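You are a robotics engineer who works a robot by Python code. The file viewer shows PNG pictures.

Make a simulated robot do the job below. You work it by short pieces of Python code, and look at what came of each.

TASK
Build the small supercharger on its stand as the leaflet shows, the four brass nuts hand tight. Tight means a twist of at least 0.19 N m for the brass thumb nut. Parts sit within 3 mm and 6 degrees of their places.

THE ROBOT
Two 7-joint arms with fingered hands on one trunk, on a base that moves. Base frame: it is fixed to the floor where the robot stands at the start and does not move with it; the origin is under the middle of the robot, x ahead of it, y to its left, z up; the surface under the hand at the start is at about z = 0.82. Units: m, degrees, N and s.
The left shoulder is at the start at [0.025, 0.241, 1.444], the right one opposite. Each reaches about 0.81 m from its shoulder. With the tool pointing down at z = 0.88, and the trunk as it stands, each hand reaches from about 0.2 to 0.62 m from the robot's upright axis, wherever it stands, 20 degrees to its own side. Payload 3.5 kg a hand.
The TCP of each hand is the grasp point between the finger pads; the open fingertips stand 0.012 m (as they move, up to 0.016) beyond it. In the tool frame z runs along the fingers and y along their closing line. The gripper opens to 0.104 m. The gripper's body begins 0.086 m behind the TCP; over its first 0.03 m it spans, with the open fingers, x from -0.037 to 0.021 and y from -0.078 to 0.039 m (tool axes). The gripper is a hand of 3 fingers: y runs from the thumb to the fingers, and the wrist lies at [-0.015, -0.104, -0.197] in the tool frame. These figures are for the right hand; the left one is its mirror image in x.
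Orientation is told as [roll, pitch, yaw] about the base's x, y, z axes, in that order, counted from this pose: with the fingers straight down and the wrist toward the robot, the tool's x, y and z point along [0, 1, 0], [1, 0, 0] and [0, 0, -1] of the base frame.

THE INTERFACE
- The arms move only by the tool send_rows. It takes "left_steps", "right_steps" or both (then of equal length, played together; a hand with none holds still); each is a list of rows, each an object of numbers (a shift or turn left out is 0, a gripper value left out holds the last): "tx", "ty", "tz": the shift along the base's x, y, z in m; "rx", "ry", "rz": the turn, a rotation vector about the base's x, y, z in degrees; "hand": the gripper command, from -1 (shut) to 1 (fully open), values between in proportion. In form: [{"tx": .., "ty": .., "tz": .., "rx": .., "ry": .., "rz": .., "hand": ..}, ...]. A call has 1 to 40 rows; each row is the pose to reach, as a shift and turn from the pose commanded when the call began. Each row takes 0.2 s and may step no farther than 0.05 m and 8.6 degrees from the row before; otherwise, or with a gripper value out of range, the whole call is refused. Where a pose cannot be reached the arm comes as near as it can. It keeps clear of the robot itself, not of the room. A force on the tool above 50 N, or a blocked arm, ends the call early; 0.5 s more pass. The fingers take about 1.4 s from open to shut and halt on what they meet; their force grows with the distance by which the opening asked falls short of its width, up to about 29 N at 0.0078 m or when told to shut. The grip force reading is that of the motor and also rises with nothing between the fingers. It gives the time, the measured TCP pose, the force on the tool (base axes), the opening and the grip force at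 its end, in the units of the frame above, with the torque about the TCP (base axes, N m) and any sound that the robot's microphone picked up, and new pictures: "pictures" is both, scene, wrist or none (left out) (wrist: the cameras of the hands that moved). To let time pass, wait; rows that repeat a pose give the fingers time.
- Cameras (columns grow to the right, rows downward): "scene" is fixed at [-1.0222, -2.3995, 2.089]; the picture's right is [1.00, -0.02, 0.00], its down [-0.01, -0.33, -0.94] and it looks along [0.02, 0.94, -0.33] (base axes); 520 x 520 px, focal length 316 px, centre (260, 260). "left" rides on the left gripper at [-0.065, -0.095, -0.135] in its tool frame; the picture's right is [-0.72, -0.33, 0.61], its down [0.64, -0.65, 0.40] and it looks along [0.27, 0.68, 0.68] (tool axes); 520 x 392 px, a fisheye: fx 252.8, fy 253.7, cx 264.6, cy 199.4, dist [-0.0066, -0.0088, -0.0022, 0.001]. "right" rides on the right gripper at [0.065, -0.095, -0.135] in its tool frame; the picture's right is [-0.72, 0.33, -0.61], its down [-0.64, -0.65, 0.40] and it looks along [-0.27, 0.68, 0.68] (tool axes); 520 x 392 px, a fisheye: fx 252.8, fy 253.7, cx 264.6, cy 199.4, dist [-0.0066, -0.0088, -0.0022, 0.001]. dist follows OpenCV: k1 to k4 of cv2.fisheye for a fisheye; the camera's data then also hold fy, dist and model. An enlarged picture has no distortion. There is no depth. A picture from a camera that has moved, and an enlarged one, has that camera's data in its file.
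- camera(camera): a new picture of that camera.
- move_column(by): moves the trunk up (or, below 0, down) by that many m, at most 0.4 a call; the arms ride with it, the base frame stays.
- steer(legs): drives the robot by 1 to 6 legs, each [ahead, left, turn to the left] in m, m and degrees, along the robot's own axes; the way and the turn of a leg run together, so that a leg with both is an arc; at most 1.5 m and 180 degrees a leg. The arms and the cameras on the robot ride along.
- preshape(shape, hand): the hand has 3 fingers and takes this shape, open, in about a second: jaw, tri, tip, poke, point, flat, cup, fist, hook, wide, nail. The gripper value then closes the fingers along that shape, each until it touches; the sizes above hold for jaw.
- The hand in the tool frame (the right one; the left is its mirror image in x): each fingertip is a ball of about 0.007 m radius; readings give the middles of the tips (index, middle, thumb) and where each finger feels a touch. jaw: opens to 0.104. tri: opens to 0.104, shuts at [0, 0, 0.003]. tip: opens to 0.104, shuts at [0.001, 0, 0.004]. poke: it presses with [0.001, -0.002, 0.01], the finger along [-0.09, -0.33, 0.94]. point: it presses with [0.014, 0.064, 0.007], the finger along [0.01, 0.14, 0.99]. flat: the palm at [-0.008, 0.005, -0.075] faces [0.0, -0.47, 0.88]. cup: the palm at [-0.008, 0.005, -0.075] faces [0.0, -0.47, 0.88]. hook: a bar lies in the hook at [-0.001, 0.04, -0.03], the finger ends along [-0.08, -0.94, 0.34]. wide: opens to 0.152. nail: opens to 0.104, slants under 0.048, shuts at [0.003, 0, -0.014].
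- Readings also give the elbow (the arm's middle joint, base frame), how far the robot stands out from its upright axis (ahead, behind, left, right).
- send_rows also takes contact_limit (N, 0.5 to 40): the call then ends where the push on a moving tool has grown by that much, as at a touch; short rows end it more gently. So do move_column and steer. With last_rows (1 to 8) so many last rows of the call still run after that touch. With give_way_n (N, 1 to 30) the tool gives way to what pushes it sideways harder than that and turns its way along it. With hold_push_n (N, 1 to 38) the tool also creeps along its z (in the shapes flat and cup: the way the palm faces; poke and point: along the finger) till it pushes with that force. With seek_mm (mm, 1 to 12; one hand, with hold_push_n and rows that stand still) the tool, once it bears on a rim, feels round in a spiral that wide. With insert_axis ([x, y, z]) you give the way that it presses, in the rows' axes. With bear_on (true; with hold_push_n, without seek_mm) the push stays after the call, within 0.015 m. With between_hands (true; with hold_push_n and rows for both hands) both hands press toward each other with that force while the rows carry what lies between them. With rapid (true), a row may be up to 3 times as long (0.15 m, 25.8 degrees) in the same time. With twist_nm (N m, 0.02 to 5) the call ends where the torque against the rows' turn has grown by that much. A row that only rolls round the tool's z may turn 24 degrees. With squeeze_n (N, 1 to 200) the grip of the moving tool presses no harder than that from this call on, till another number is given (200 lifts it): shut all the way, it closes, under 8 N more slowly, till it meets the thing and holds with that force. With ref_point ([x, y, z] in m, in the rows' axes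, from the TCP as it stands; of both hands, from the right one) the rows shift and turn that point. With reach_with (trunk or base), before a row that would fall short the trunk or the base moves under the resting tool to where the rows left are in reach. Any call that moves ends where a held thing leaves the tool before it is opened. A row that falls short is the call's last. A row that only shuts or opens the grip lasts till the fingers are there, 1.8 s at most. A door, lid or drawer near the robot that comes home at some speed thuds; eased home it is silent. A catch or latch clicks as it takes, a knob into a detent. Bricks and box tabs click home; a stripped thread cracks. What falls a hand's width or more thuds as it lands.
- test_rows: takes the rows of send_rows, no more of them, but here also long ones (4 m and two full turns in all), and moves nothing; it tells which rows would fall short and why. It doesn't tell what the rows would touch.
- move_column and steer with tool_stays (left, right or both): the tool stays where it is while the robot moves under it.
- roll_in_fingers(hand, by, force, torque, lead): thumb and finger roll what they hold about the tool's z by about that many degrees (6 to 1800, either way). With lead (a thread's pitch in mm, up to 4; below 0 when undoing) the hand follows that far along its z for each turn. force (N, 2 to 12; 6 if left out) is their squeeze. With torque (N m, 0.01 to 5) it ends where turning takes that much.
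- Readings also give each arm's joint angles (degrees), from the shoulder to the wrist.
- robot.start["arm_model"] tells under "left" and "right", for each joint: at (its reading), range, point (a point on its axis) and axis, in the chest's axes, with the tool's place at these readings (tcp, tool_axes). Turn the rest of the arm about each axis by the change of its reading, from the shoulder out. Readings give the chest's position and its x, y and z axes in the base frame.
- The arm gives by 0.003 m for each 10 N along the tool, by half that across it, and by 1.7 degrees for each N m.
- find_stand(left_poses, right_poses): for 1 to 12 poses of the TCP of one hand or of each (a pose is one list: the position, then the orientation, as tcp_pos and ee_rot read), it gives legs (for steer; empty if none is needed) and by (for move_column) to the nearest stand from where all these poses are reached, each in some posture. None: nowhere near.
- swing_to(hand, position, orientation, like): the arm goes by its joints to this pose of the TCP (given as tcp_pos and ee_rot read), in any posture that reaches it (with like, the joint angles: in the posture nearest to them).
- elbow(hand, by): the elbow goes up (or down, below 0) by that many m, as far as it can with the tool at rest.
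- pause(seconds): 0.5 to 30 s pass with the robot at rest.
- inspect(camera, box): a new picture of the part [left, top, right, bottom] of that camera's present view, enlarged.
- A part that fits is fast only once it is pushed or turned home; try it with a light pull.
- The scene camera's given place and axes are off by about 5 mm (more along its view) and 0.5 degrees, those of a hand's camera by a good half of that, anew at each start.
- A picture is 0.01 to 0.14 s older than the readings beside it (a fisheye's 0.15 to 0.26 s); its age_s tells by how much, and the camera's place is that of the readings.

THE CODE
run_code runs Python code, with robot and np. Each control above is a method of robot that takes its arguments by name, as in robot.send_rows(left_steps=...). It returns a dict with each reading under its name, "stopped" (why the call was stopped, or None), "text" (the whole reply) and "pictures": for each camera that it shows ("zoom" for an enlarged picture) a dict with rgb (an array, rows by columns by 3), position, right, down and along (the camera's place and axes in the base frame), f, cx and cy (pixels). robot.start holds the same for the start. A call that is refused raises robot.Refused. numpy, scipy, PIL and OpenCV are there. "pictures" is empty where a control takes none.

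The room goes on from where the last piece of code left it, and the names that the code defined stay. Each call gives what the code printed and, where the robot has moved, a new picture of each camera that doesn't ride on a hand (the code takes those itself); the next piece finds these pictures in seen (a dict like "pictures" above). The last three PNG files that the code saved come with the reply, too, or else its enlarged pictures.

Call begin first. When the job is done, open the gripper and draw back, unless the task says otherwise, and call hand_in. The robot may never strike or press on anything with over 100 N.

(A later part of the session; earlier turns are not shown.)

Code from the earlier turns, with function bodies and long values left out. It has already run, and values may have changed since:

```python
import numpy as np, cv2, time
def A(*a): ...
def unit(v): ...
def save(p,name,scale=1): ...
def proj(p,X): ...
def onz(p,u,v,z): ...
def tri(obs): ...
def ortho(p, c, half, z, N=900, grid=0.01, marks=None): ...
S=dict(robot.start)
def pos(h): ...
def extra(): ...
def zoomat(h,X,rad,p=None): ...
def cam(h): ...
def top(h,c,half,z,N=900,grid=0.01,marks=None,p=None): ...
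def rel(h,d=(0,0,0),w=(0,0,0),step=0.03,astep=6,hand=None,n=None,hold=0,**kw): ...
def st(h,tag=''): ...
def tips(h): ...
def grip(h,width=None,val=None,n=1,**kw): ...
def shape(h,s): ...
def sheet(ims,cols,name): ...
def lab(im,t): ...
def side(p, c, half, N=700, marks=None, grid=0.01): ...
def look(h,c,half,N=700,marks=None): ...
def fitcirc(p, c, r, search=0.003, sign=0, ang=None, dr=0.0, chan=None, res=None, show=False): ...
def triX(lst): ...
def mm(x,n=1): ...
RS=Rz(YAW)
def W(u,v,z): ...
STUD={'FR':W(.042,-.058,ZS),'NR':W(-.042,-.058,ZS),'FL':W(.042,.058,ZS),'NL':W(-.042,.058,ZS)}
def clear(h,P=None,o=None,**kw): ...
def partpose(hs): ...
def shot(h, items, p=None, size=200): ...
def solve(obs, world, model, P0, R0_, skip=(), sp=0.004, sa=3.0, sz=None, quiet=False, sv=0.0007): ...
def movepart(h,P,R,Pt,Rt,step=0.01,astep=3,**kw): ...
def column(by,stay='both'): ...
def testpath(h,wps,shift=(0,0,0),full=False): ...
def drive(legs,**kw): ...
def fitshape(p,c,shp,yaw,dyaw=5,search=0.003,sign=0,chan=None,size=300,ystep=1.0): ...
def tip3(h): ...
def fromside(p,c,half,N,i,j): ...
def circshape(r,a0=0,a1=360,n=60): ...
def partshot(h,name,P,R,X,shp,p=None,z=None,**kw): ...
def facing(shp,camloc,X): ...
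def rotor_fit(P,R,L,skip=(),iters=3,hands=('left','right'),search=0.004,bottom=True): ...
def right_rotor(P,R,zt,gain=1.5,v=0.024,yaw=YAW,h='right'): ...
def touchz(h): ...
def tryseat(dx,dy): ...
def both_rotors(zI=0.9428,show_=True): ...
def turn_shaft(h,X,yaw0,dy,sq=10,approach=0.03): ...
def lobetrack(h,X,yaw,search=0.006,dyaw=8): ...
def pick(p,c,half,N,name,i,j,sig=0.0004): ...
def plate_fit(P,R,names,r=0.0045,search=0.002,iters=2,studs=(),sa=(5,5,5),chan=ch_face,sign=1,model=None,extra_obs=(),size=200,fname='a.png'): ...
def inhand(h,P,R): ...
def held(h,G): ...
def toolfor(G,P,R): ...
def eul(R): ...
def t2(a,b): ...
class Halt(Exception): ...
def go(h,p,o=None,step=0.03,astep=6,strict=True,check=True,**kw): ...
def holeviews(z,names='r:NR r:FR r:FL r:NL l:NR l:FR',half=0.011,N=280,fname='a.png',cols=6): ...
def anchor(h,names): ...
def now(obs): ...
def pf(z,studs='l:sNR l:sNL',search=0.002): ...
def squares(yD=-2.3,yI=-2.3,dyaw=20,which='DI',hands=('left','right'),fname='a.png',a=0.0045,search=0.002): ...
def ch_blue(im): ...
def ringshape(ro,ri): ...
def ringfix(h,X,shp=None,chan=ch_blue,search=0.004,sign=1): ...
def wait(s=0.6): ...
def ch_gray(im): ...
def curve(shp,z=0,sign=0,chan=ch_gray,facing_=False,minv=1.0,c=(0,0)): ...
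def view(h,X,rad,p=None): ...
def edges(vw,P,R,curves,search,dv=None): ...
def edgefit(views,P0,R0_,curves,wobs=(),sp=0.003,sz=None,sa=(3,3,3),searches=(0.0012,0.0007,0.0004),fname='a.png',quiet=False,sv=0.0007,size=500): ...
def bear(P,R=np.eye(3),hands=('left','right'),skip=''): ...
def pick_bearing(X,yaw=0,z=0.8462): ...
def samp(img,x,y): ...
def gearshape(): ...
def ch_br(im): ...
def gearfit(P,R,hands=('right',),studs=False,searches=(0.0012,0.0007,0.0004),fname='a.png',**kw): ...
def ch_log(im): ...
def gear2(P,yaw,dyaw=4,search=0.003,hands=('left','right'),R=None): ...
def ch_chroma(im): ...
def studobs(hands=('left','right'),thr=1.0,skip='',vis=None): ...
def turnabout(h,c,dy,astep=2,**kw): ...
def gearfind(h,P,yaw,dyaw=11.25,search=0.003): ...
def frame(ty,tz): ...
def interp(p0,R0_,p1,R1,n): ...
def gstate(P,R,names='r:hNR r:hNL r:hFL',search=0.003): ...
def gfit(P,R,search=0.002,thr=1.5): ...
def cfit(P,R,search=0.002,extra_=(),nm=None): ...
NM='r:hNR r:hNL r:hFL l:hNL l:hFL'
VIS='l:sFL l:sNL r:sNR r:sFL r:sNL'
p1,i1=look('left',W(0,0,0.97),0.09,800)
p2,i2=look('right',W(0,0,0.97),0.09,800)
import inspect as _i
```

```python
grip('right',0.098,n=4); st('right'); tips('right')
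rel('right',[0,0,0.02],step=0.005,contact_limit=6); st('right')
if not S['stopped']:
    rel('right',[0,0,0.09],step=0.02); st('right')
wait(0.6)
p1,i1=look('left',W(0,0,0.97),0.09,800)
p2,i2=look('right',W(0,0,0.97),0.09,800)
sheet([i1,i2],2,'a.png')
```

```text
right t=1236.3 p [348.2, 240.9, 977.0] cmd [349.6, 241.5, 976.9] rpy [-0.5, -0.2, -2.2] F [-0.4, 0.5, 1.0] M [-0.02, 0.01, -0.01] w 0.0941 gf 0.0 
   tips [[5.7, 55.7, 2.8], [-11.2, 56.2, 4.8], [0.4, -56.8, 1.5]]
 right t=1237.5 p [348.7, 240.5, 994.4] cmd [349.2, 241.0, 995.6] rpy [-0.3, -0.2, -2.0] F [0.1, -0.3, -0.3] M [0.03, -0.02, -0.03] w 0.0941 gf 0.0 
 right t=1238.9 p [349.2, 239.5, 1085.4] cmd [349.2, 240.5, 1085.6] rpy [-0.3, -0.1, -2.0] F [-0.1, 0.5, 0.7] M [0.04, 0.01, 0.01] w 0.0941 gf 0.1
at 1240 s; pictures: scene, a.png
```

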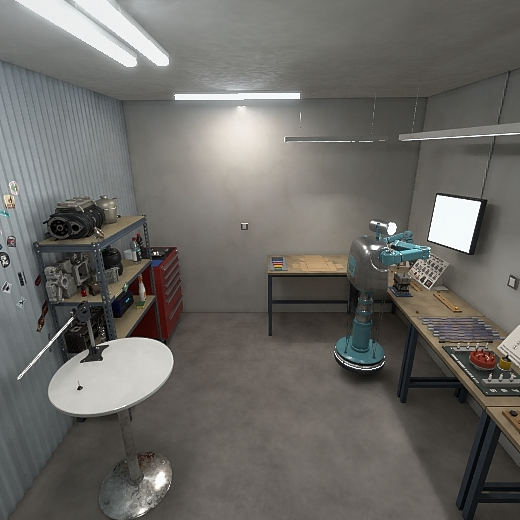

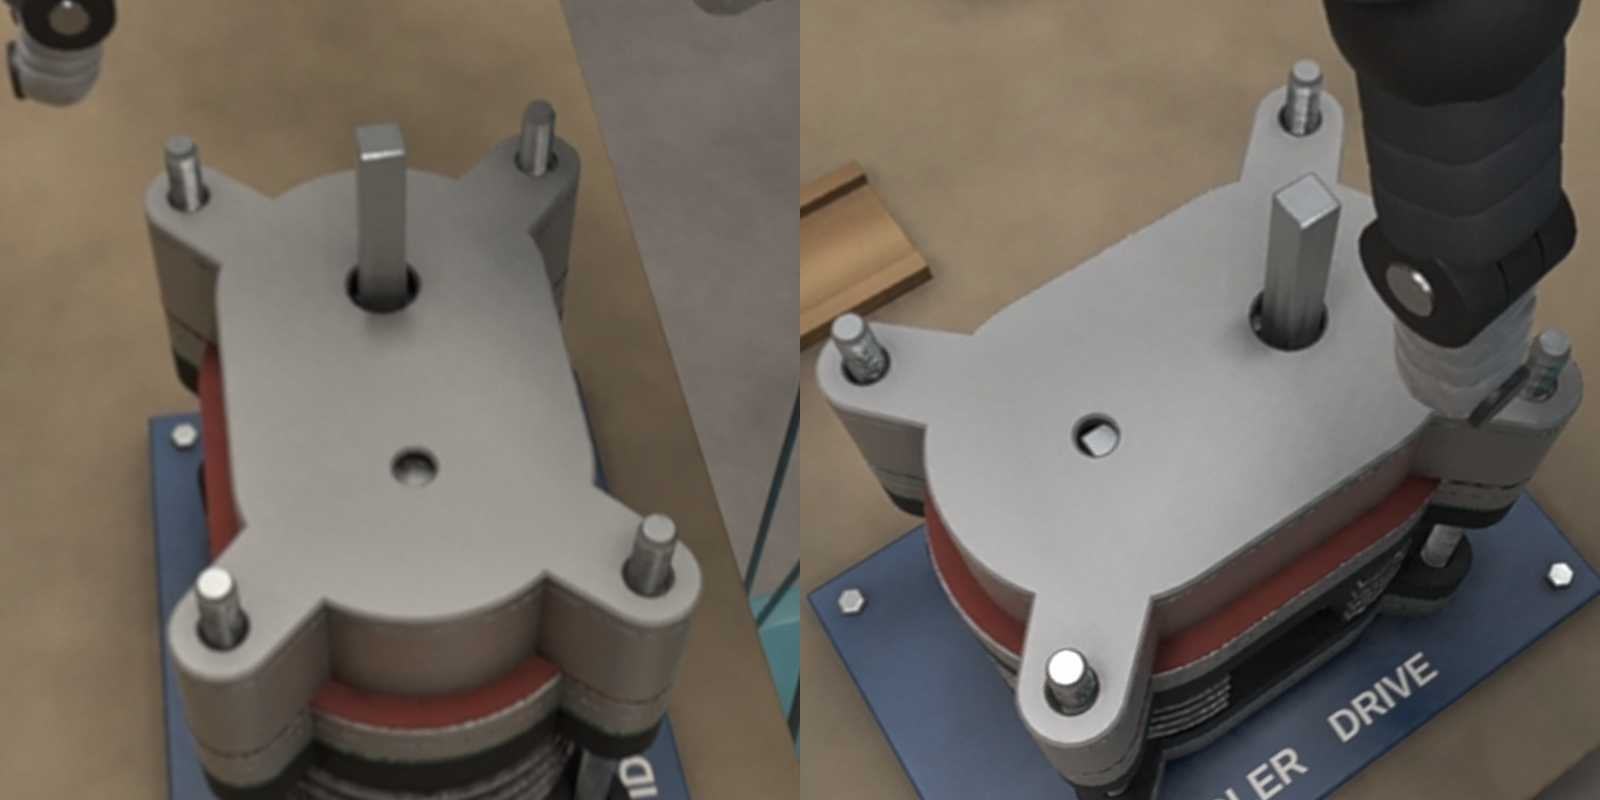

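```python
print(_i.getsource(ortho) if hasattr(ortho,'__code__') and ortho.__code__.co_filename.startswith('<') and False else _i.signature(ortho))
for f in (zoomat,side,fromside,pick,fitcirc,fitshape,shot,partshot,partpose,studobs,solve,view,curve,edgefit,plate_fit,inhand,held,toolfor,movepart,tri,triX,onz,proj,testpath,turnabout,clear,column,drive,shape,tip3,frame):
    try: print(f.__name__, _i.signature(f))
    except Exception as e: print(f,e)
go('left',(0.42,0.46,1.08),[0,-15,-20]); st('left'); wait(0.6)
p=cam('left'); save(p['rgb'],'a.png')
```

```text
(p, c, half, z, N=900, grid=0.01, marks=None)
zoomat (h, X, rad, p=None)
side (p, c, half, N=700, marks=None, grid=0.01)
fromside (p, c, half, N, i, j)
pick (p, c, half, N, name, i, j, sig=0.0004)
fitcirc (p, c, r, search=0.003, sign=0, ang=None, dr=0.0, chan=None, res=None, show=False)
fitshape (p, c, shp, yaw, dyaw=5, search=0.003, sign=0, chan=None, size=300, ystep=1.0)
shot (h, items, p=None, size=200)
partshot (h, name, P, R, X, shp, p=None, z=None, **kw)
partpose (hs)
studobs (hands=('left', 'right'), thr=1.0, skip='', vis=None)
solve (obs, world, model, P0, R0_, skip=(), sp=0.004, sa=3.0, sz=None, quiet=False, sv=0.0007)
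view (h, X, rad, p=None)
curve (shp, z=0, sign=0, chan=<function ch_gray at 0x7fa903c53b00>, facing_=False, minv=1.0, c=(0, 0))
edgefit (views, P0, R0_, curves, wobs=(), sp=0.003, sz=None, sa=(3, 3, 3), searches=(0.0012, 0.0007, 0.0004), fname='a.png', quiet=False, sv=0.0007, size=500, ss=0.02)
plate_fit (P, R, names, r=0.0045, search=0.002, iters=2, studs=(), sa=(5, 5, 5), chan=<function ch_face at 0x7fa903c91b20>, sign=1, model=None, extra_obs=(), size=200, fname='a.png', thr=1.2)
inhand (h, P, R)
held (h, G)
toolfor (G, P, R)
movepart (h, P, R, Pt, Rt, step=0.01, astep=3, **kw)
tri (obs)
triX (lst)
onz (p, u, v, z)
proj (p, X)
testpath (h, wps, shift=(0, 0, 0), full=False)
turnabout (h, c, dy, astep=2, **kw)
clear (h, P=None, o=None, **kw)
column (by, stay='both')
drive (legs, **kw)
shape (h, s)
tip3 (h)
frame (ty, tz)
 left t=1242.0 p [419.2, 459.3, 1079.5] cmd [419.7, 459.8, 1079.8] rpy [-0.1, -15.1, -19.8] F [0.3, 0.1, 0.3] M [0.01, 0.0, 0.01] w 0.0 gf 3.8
at 1243 s; pictures: scene, a.png
```

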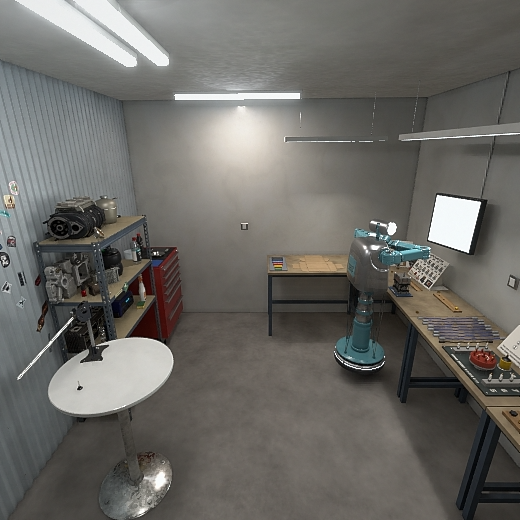

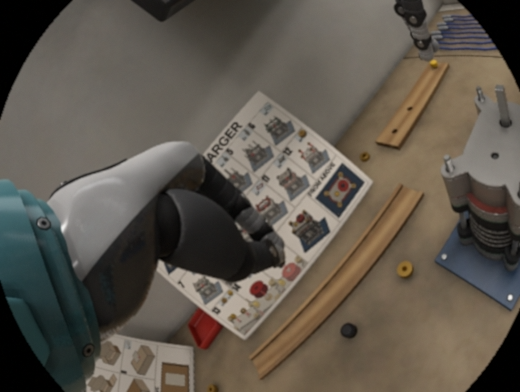

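```python
def Z(h,box): return robot.inspect(camera=h,box=box)['pictures']['zoom']
def leafv(y,t,half=0.075,N=850,h='left'):
    X=A(0.634+0.14*t,y,0.82+0.267*t)
    return side(zoomat(h,X,half*1.3),X,half,N,grid=None) if False else look(h,X,half,N)[1]
ims=[leafv(0.33,0.5),leafv(0.33,0.2)]
sheet(ims,2,'a.png')
ims=[look('left',A(0.46,0.385,0.826),0.03,600)[1],look('left',A(0.47,0.505,0.826),0.03,600)[1],look('left',A(0.69,0.205,0.826),0.03,600)[1]]
sheet(ims,3,'b.png')
```

```text
at 1243 s; pictures: a.png, b.png
```

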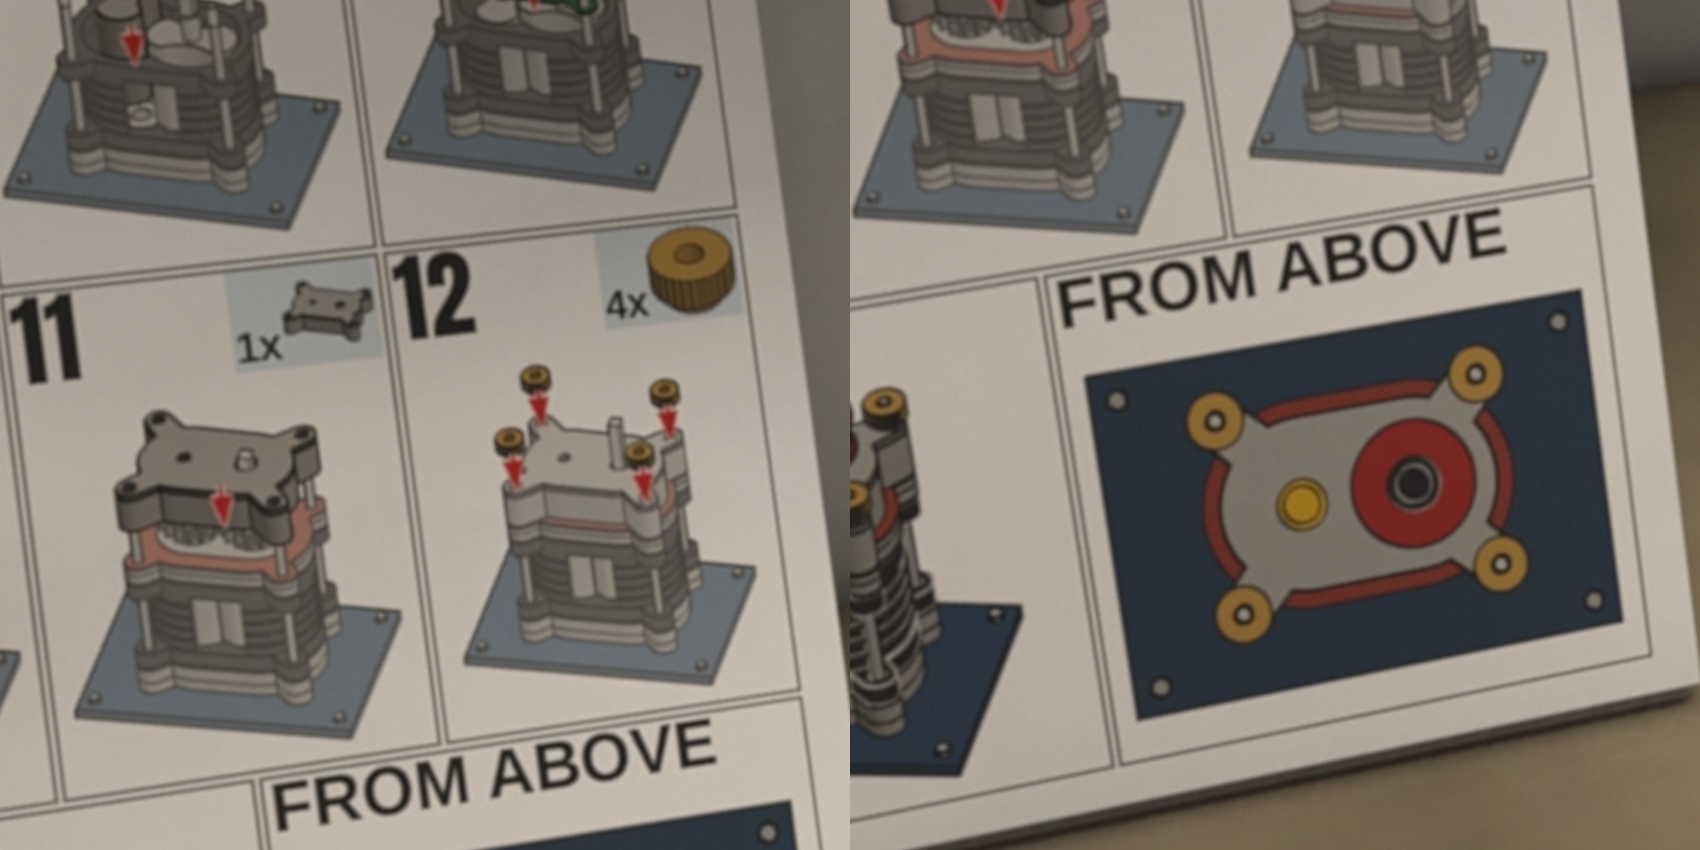

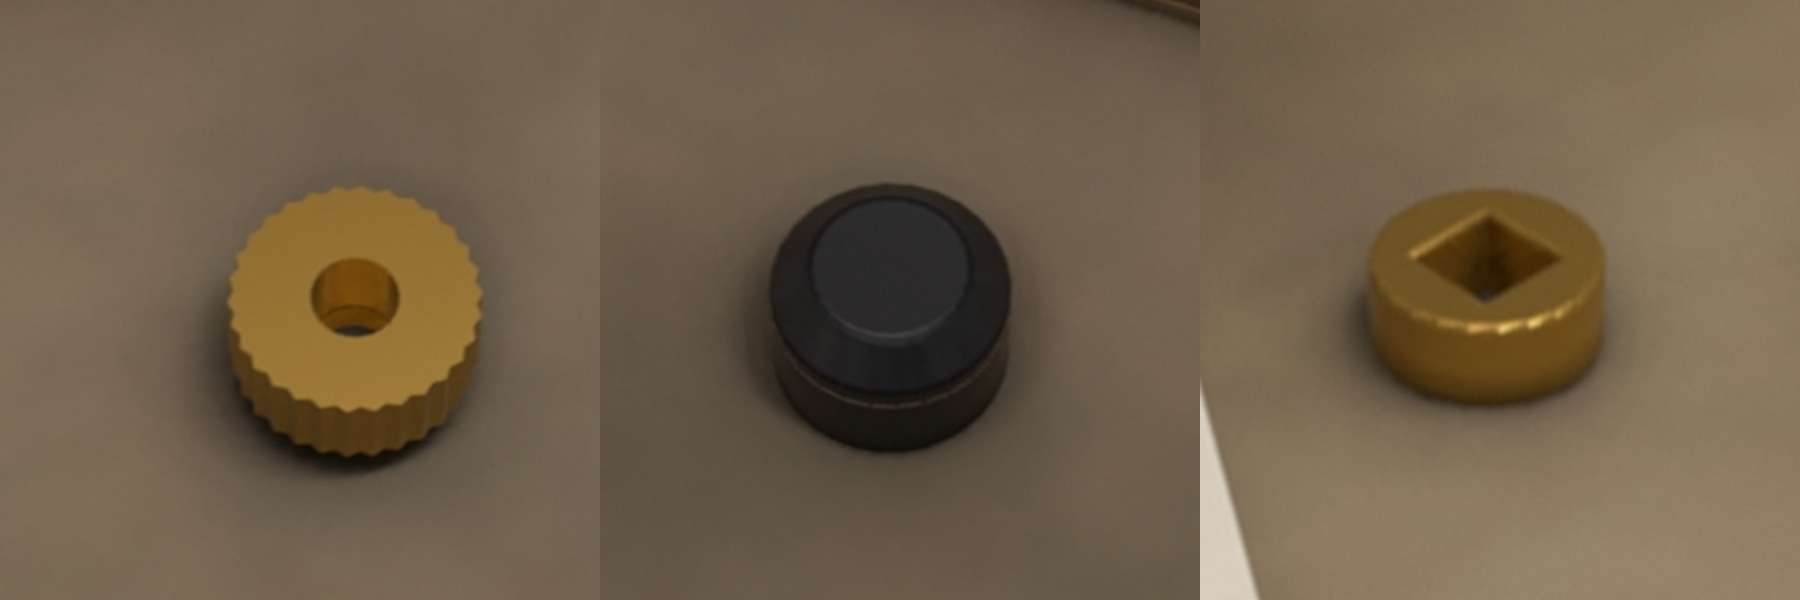

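```python
shape('right','tip'); grip('right',0.0,squeeze_n=4)
go('right',(0.475,0.18,1.085),[0,0,50]); st('right')
column(0.13); st('right'); st('left'); extra()
print(testpath('right',[((0.475,0.18,1.085),[0,0,100]),((0.475,0.18,1.05),[0,0,100])]))
print(testpath('left',[((0.46,0.385,1.05),[0,0,-45]),((0.46,0.385,0.83),[0,0,-45]),((0.46,0.385,1.05),[0,0,-45]),(STUD['FL']+A(0,0,0.04),[0,0,-45]),(STUD['FL']+A(0,0,-0.01),[0,0,-45]),(STUD['NR']+A(0,0,0.06),[0,0,-45]),(STUD['NR']+A(0,0,-0.01),[0,0,-45])]))
print({k:mm(v) for k,v in STUD.items()})
```

```text
right t=1250.1 p [474.6, 182.2, 1083.7] cmd [474.9, 180.5, 1084.7] rpy [0.0, -0.1, 49.8] F [0.1, 0.0, 0.1] M [0.01, -0.01, 0.03] w 0.0001 gf 3.7 
chest [0.0085, 0.1668, 1.3941]
 right t=1252.8 p [473.3, 182.6, 1084.1] cmd [473.3, 182.6, 1084.1] rpy [0.1, 0.1, 49.8] F [0.4, 0.3, 0.9] M [-0.02, 0.01, 0.0] w 0.0001 gf 3.9 
 left t=1252.8 p [420.0, 460.9, 1078.4] cmd [420.0, 460.9, 1078.4] rpy [-0.1, -15.0, -19.8] F [0.2, -0.3, 0.0] M [0.0, 0.01, -0.01] w 0.0 gf 4.1 
every row is in reach
every row is in reach
{'FR': [388.6, 180.3, 1000.3], 'NR': [304.7, 183.6, 1000.3], 'FL': [393.2, 296.2, 1000.3], 'NL': [309.3, 299.5, 1000.3]}
at 1253 s; pictures: scene
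```

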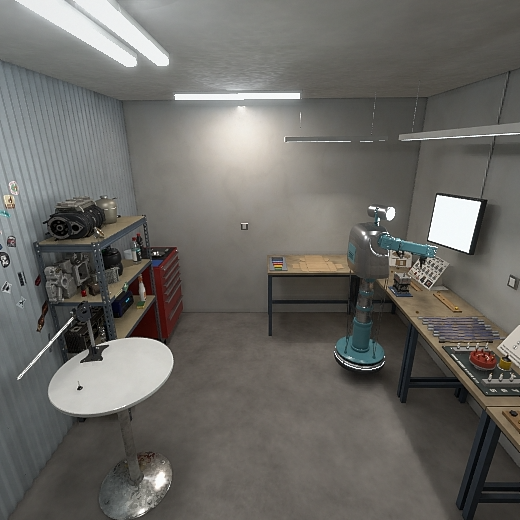

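```python
go('right',(0.475,0.18,1.06),[0,0,100]); st('right')
go('left',(0.46,0.40,1.02),[0,0,-45]); 
grip('left',0.045,squeeze_n=5); 
print(clear('left',A(0.46,0.385,0.832),[0,0,-45]))
go('left',(0.46,0.388,0.89),[0,0,-45]); st('left'); tips('left'); wait(0.6)
p1,i1=top('left',A(0.46,0.385),0.04,0.832,800)
p2,i2=top('right',A(0.46,0.385),0.04,0.832,800)
sheet([i1,i2],2,'a.png')
```

```text
right t=1257.6 p [474.3, 180.5, 1061.3] cmd [474.6, 180.2, 1060.6] rpy [0.1, -0.2, 99.9] F [-0.5, 0.0, -0.3] M [-0.01, 0.0, -0.01] w 0.0001 gf 3.6 
[(85, 'palm', 'FL'), (92, 'fing', 'FL'), (94, 'cam', 'NL')]
 left t=1262.4 p [460.9, 387.1, 892.2] cmd [460.3, 387.7, 890.7] rpy [0.1, -0.2, -45.1] F [-0.6, -0.7, 0.1] M [0.0, -0.01, -0.01] w 0.045 gf 0.1 
   tips [[-0.6, 28.8, 3.7], [7.6, -3.3, -47.0], [0.3, -30.1, 3.0]]
at 1264 s; pictures: scene, a.png
```

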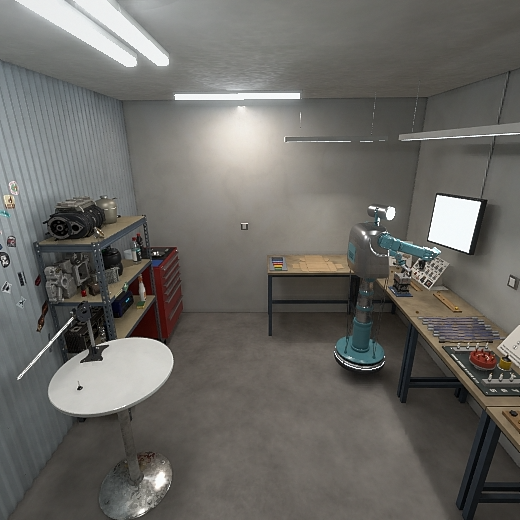

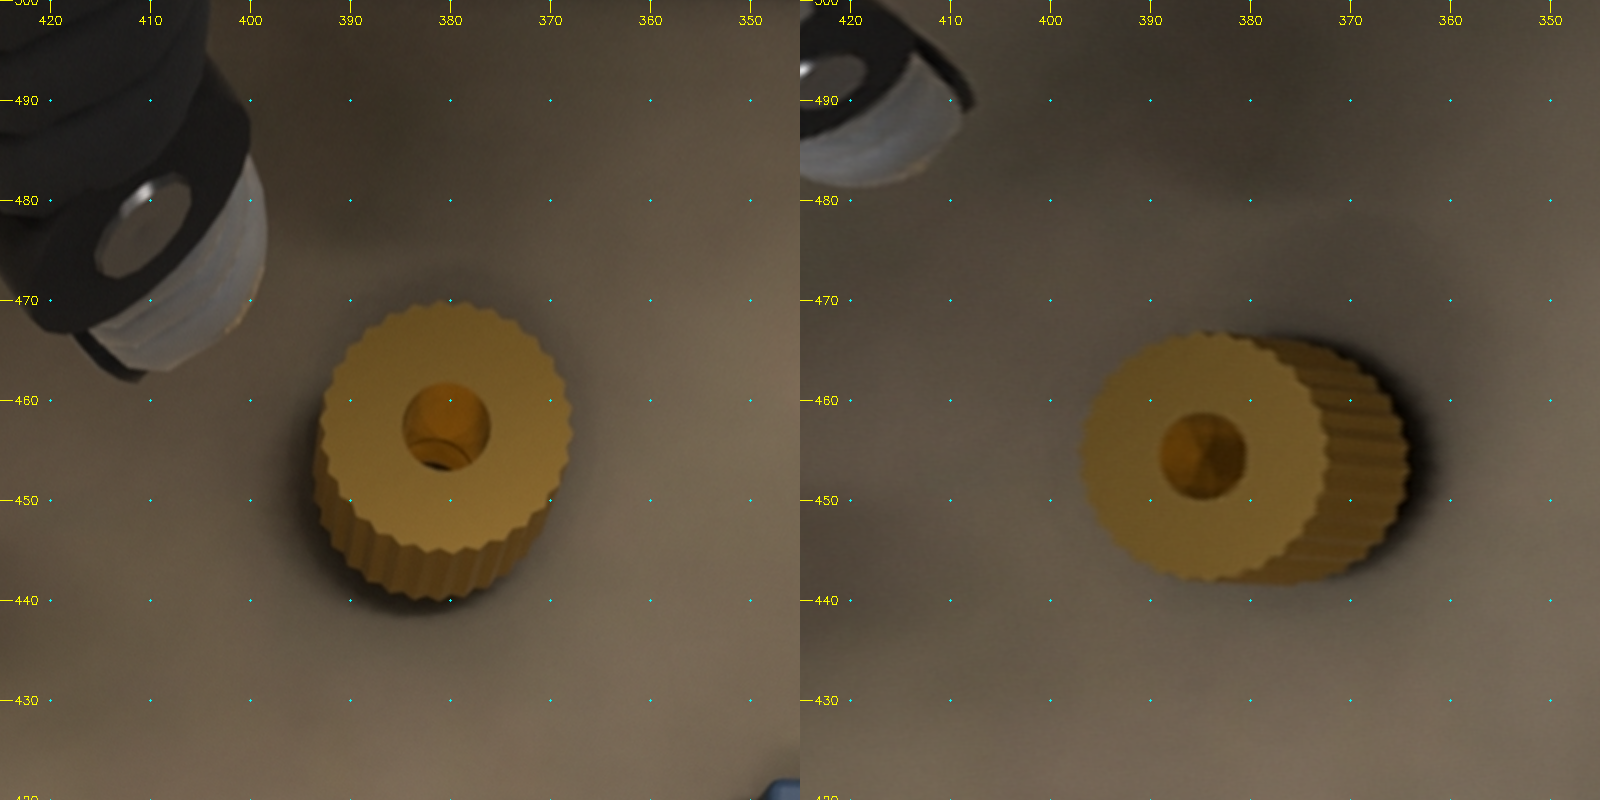

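```python
ims=[]
for h,X in (('right',A(0.48,0.73,0.828)),('right',A(0.585,0.82,0.828)),('left',A(0.48,0.73,0.828)),('left',A(0.585,0.82,0.828))):
    try: ims.append(lab(look(h,X,0.035,450)[1],h))
    except Exception as e: print(h,X,e)
sheet(ims,4,'b.png')
pl=zoomat('left',A(0.455,0.381,0.835),0.03); pr=zoomat('right',A(0.455,0.381,0.835),0.03)
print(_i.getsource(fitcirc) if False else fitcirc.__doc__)
r1=fitcirc(pl,A(0.4573,0.3804,0.832),0.0044,search=0.002); print(r1)
r2=fitcirc(pr,A(0.4544,0.3847,0.832),0.0044,search=0.002); print(r2)
print(pl['position'],pr['position'])
```

```text
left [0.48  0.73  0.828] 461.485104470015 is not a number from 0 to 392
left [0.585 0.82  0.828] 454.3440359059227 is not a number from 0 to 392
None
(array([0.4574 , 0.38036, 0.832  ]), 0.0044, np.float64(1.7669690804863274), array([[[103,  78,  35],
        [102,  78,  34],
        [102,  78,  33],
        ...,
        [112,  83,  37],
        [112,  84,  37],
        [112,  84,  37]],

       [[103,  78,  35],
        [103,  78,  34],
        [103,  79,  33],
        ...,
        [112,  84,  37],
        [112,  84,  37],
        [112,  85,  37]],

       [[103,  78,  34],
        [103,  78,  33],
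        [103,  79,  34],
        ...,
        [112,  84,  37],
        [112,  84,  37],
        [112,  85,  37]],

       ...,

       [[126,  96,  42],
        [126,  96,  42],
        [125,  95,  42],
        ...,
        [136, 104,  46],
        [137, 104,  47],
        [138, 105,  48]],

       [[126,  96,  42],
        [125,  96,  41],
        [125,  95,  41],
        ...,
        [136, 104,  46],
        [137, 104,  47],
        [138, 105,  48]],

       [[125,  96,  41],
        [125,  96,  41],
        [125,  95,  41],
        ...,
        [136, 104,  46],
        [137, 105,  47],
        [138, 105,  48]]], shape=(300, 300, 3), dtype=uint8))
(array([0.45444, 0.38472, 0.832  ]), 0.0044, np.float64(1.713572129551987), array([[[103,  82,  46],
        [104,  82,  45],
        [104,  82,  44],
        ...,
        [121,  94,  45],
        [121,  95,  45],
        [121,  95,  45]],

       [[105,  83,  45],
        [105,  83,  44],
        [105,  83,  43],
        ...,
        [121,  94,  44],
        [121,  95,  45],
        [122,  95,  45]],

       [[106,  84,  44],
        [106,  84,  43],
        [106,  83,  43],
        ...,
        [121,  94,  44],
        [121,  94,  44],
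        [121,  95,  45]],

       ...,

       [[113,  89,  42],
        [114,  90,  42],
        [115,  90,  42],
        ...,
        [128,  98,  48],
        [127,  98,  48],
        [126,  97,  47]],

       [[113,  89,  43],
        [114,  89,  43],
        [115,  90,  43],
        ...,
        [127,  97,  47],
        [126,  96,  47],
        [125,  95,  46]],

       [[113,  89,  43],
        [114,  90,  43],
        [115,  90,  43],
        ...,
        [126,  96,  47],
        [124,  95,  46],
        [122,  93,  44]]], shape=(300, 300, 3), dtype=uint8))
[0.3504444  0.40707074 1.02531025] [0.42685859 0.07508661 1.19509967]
at 1268 s; pictures: b.png
```

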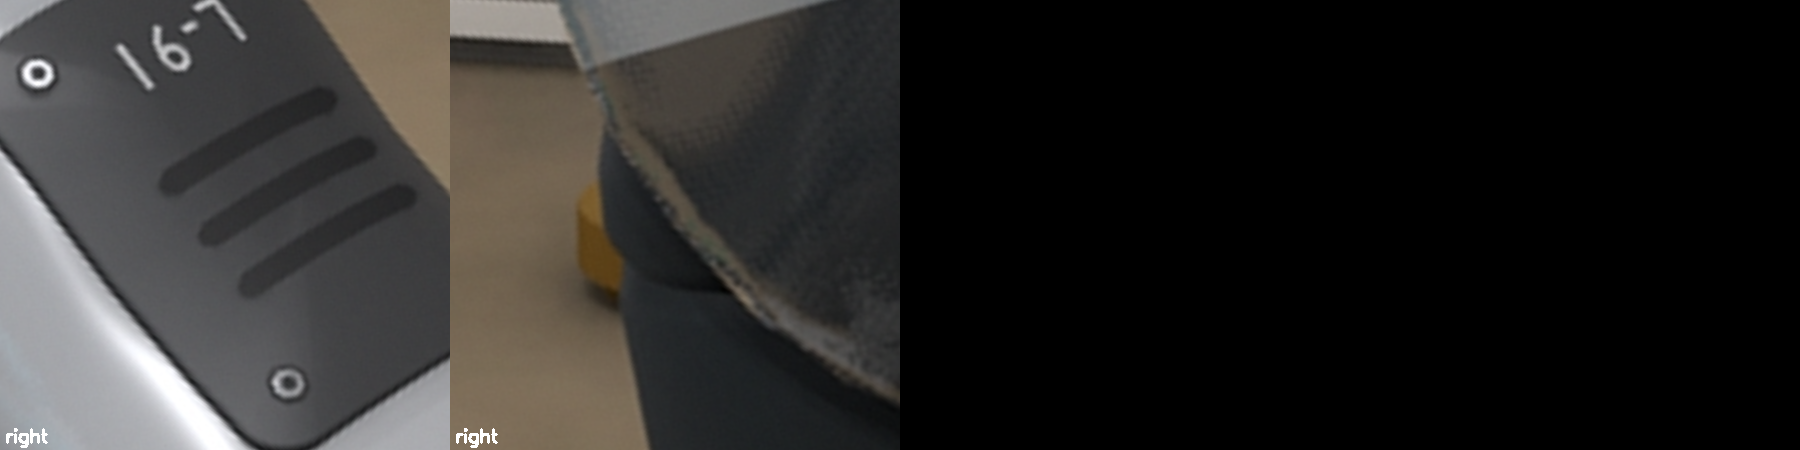

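```python
def rays(lst):
    Mx=np.zeros((3,3)); b=np.zeros(3)
    for o,X in lst:
        d=unit(np.array(X)-o); Q=np.eye(3)-np.outer(d,d); Mx+=Q; b+=Q@o
    P=np.linalg.solve(Mx,b)
    return P,[round(float(np.linalg.norm(np.cross(P-o,unit(np.array(X)-o))))*1000,2) for o,X in lst]
N1,e=rays([(pl['position'],r1[0]),(pr['position'],r2[0])]); print(mm(N1),e)
grip('left',0.038); 
go('left',(N1[0],N1[1],0.855),[0,0,-45],step=0.01); wait(0.5); st('left'); tips('left')
p1,i1=look('left',N1,0.04,800)
p2,i2=look('right',N1,0.04,800)
sheet([i1,i2],2,'a.png')
pl2=zoomat('left',N1,0.03); r3=fitcirc(pl2,N1,0.0043,search=0.002); print(mm(r3[0]),r3[2])
print(rays([(pl2['position'],r3[0]),(pr['position'],r2[0])]))
```

```text
[454.4, 380.9, 836.8] [0.35, 0.35]
 left t=1273.4 p [452.8, 379.7, 854.7] cmd [453.9, 380.6, 854.8] rpy [0.2, -0.2, -45.1] F [-0.8, 0.1, 0.1] M [-0.03, 0.0, 0.02] w 0.0397 gf 0.1 
   tips [[0.1, 25.2, 4.0], [9.0, -3.9, -47.5], [0.4, -26.3, 2.3]]
[453.3, 381.7, 836.8] 1.2330003524424427
(array([0.4541288 , 0.38154452, 0.8356807 ]), [0.04, 0.04])
at 1276 s; pictures: scene, a.png
```

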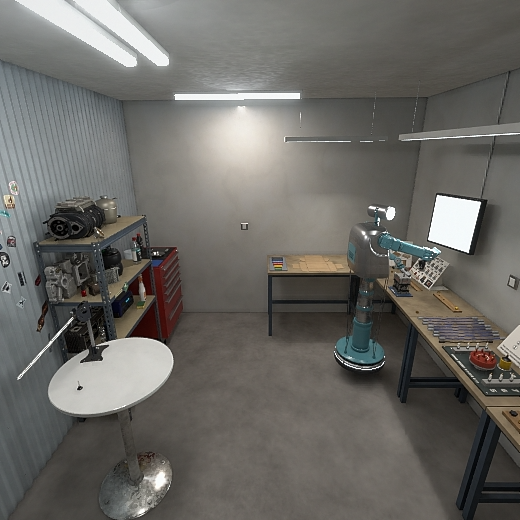

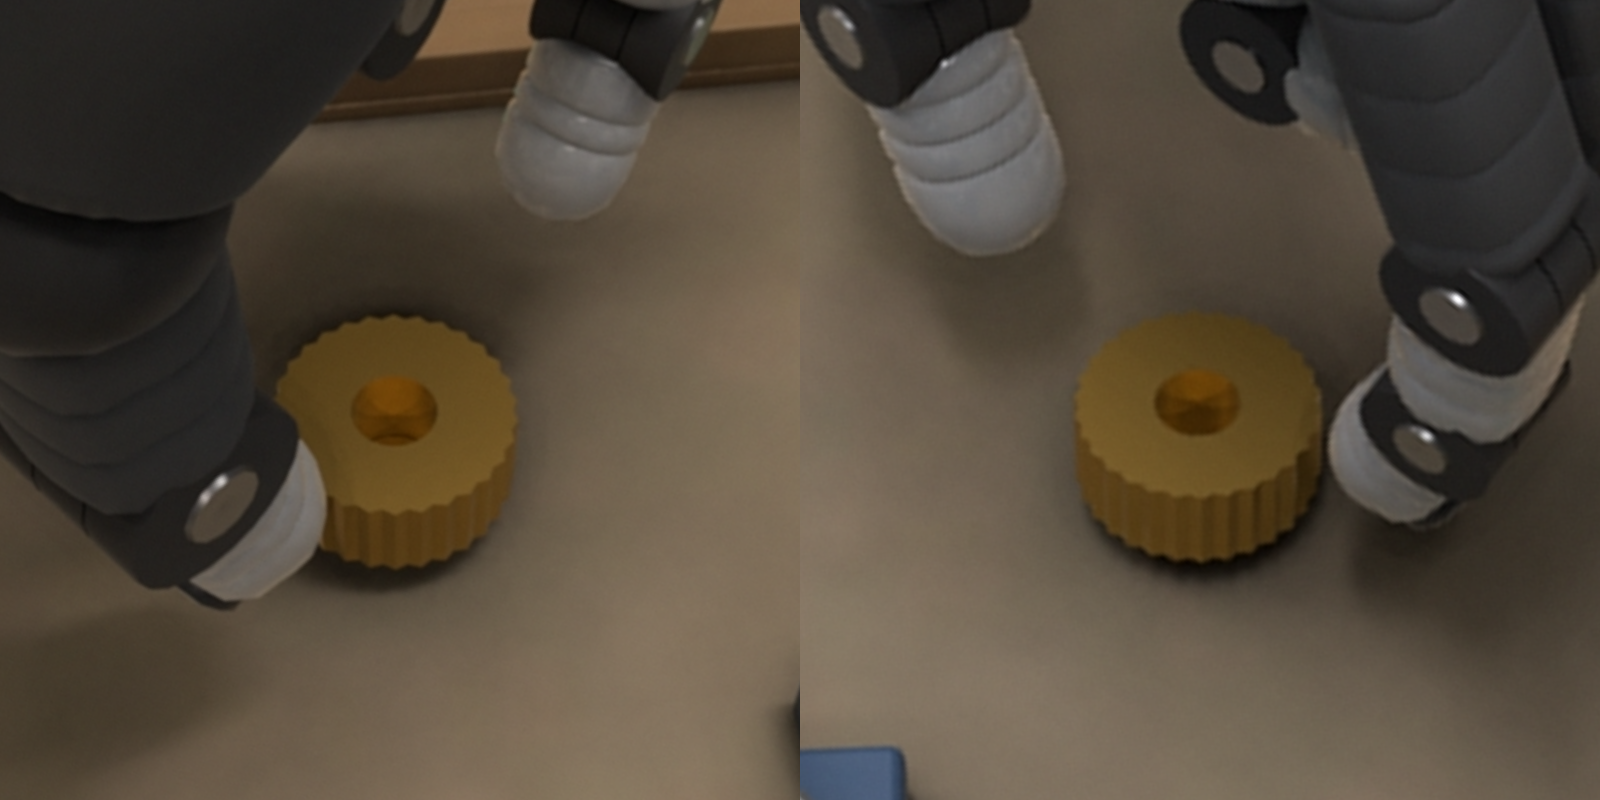

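```python
def goto(h,p,o,tol=0.0004,it=3,step=0.005,**kw):
    p=np.array(p,float)
    go(h,p,o,step=step,**kw); wait(0.5)
    for k in range(it):
        e=p-pos(h)
        if np.abs(e).max()<tol: break
        rel(h,e,step=step,**kw)
        if S['stopped']: break
        wait(0.5)
    st(h)
N1=A(0.4542,0.3814,0.836)
go('left',(N1[0],N1[1],0.842),[0,0,-45],step=0.005,contact_limit=4); st('left')
goto('left',(N1[0],N1[1],0.834),[0,0,-45],it=1,contact_limit=4)
grip('left',0.018,n=4,squeeze_n=5); st('left'); tips('left'); print(touchz('left'))
wait(0.6); st('left'); tips('left')
p1,i1=look('left',N1,0.03,800)
p2,i2=look('right',N1,0.03,800)
sheet([i1,i2],2,'a.png')
```

```text
left t=1278.8 p [454.4, 382.1, 842.0] cmd [454.2, 381.5, 842.0] rpy [-0.2, 0.1, -44.6] F [-0.2, 0.2, 0.2] M [0.02, 0.01, 0.02] w 0.0397 gf 0.0 
 left t=1280.7 p [454.4, 381.4, 833.8] cmd [454.2, 381.4, 834.0] rpy [-0.1, 0.2, -45.0] F [0.4, 0.2, 0.8] M [-0.01, 0.03, 0.03] w 0.0397 gf 0.0 
 left t=1282.9 p [454.4, 381.4, 833.9] cmd [454.2, 381.4, 834.0] rpy [-0.1, 0.2, -45.0] F [0.4, 0.3, -0.6] M [0.0, -0.01, -0.03] w 0.0201 gf 5.4 
   tips [[-0.7, 16.6, 4.1], [8.7, -2.9, -55.0], [0.2, -19.5, 3.2]]
[[ 0.0004  0.0108  0.0034]
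 [-0.0016 -0.0131  0.0031]]
 left t=1283.6 p [454.4, 381.4, 833.9] cmd [454.2, 381.4, 834.0] rpy [-0.1, 0.2, -45.0] F [0.2, -0.7, 0.8] M [0.01, 0.0, 0.02] w 0.0201 gf 5.0 
   tips [[-0.7, 16.6, 4.1], [9.4, -4.0, -56.8], [0.2, -19.5, 3.2]]
at 1285 s; pictures: scene, a.png
```

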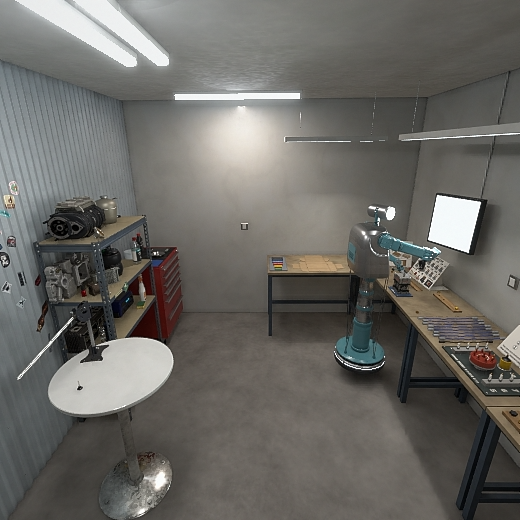

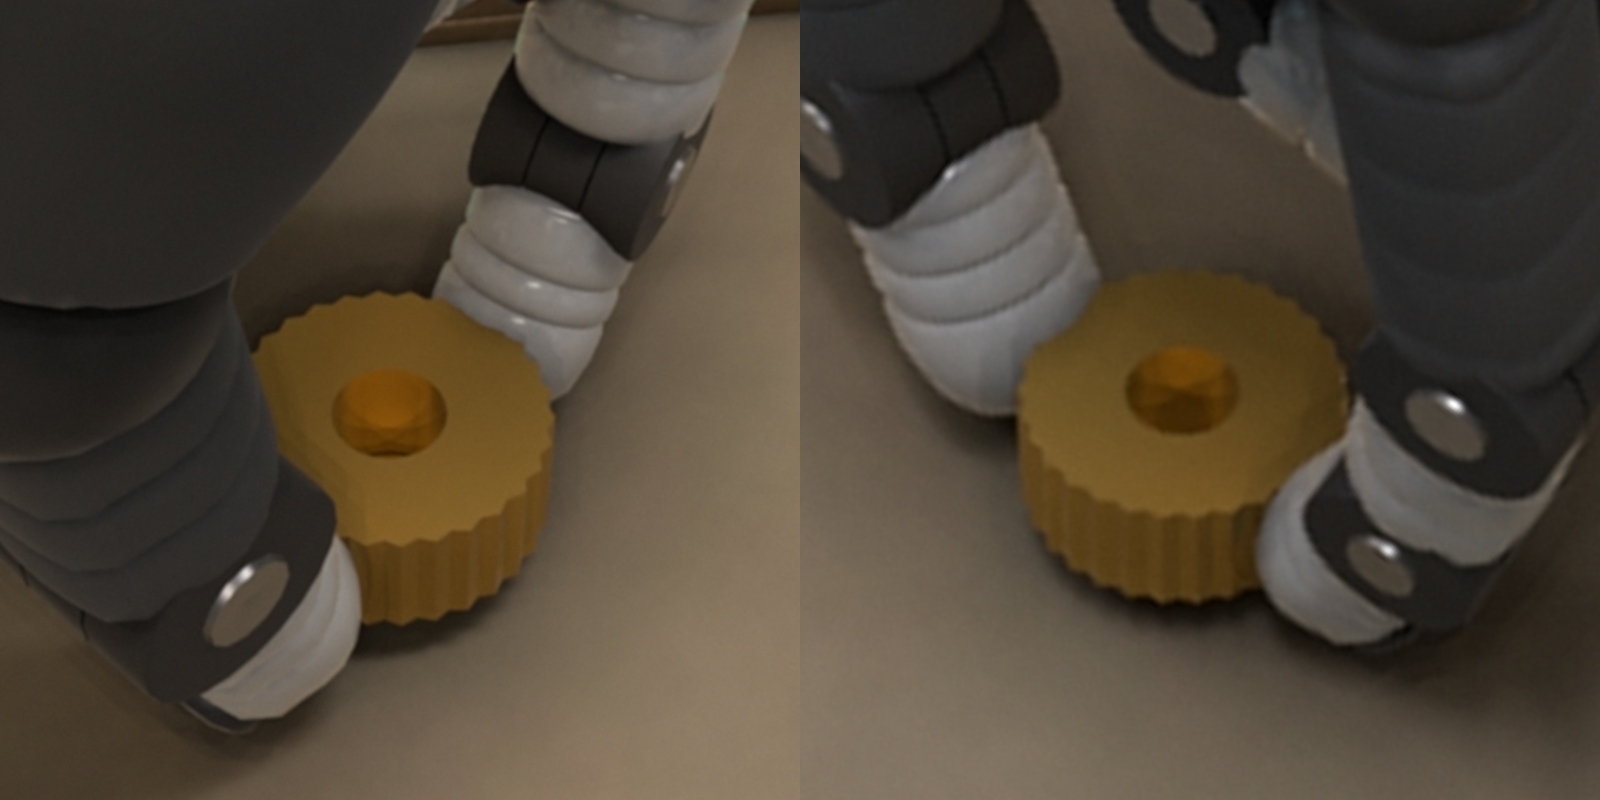

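```python
def nutview(h,X,fname='a.png',half=0.03,N=800):
    ims=[]
    for c in ('left','right'):
        try: ims.append(look(c,X,half,N)[1])
        except Exception as e: print(c,e)
    sheet(ims,2,fname)
rel('left',[0,0,0.024],step=0.006); wait(0.6); st('left'); tips('left')
nutview('left',pos('left'))
```

```text
left t=1288.6 p [454.1, 380.9, 857.3] cmd [454.3, 381.6, 858.0] rpy [-0.1, 0.2, -45.0] F [-0.2, 0.0, -0.7] M [0.01, 0.02, 0.02] w 0.0212 gf 5.1 
   tips [[-0.7, 16.6, 4.1], [9.2, -3.0, -57.5], [-0.5, -18.2, 1.9]]
at 1290 s; pictures: scene, a.png
```

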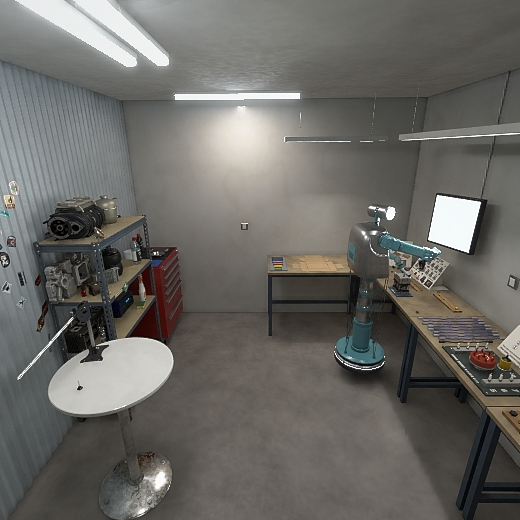

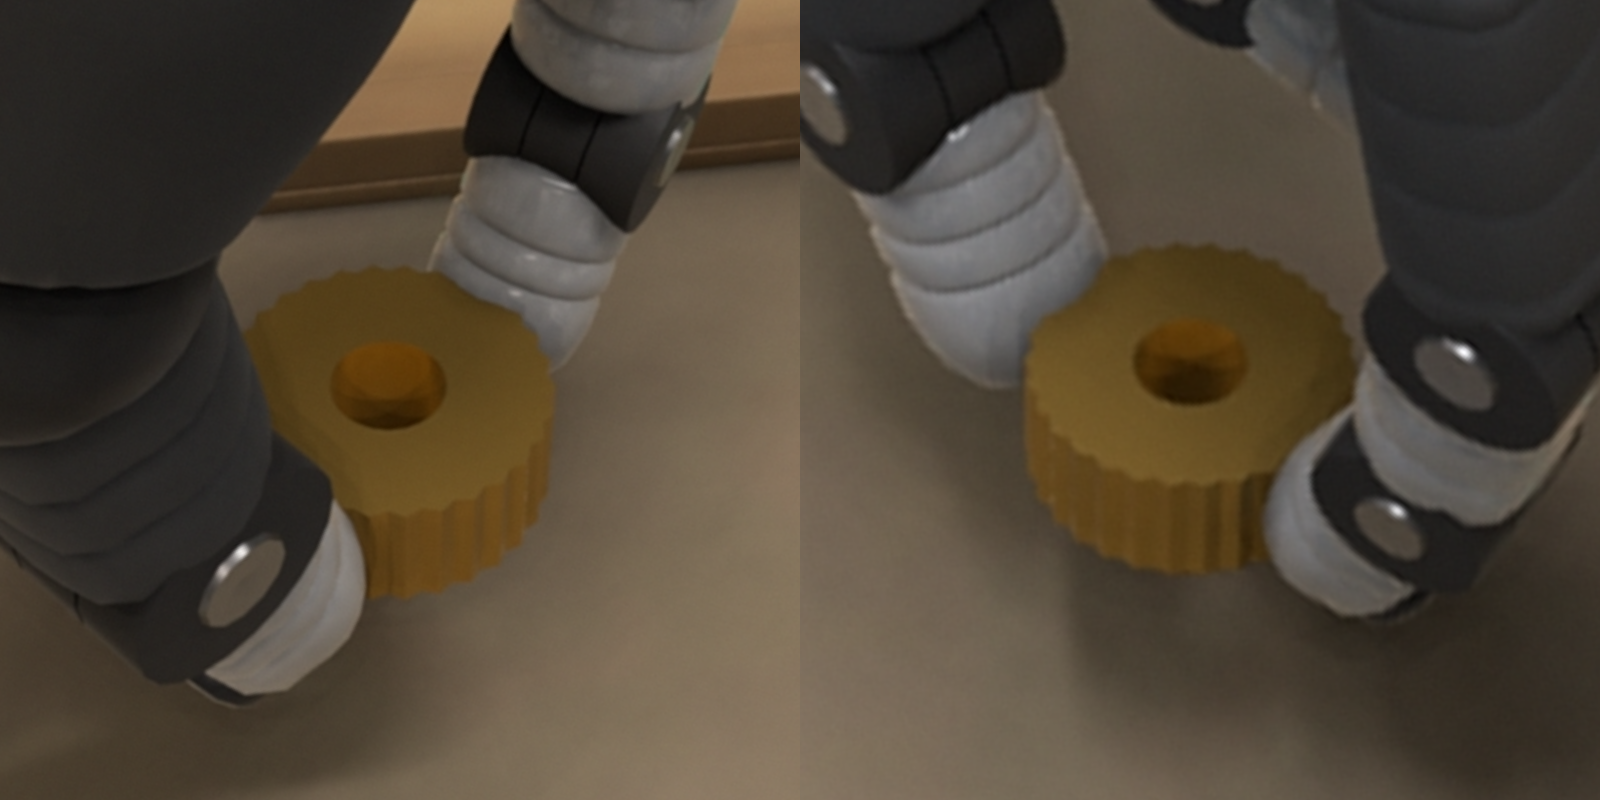

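```python
go('right',(0.485,0.145,1.05),[0,0,100]); st('right')
go('left',(0.4542,0.3814,1.04),[0,0,-45],step=0.02); st('left')
X=STUD['FL']+A(0,0,0.028)
print(clear('left',X,[0,0,-45]))
go('left',X+A(0,0,0.012),[0,0,-45],step=0.015); go('left',X,[0,0,-45],step=0.005); wait(0.6); st('left'); tips('left')
nutview('left',STUD['FL']+A(0,0,0.012),half=0.04)
p=cam('right'); q=cam('left'); sheet([q['rgb'],p['rgb']],2,'b.png')
```

```text
right t=1292.7 p [484.7, 145.1, 1051.4] cmd [484.9, 145.0, 1050.5] rpy [0.1, 0.3, 99.9] F [-0.5, -1.1, -0.7] M [0.01, 0.0, 0.0] w 0.0001 gf 3.9 
 left t=1295.3 p [453.1, 380.3, 1039.9] cmd [454.0, 381.2, 1040.0] rpy [0.1, 0.1, -45.1] F [-0.2, 0.2, -0.2] M [0.03, 0.04, -0.01] w 0.0199 gf 4.9 
[(25, 'fing', 'FL'), (30, 'thumb', 'FL'), (63, 'thumb', 'NL')]
 left t=1299.2 p [394.0, 297.5, 1028.8] cmd [393.3, 296.4, 1028.4] rpy [0.0, 0.1, -45.1] F [-0.5, -0.8, 0.0] M [-0.01, -0.01, 0.0] w 0.0199 gf 5.1 
   tips [[-0.7, 16.6, 4.1], [9.2, -3.0, -57.5], [0.4, -17.4, 3.3]]
at 1301 s; pictures: scene, a.png, b.png
```

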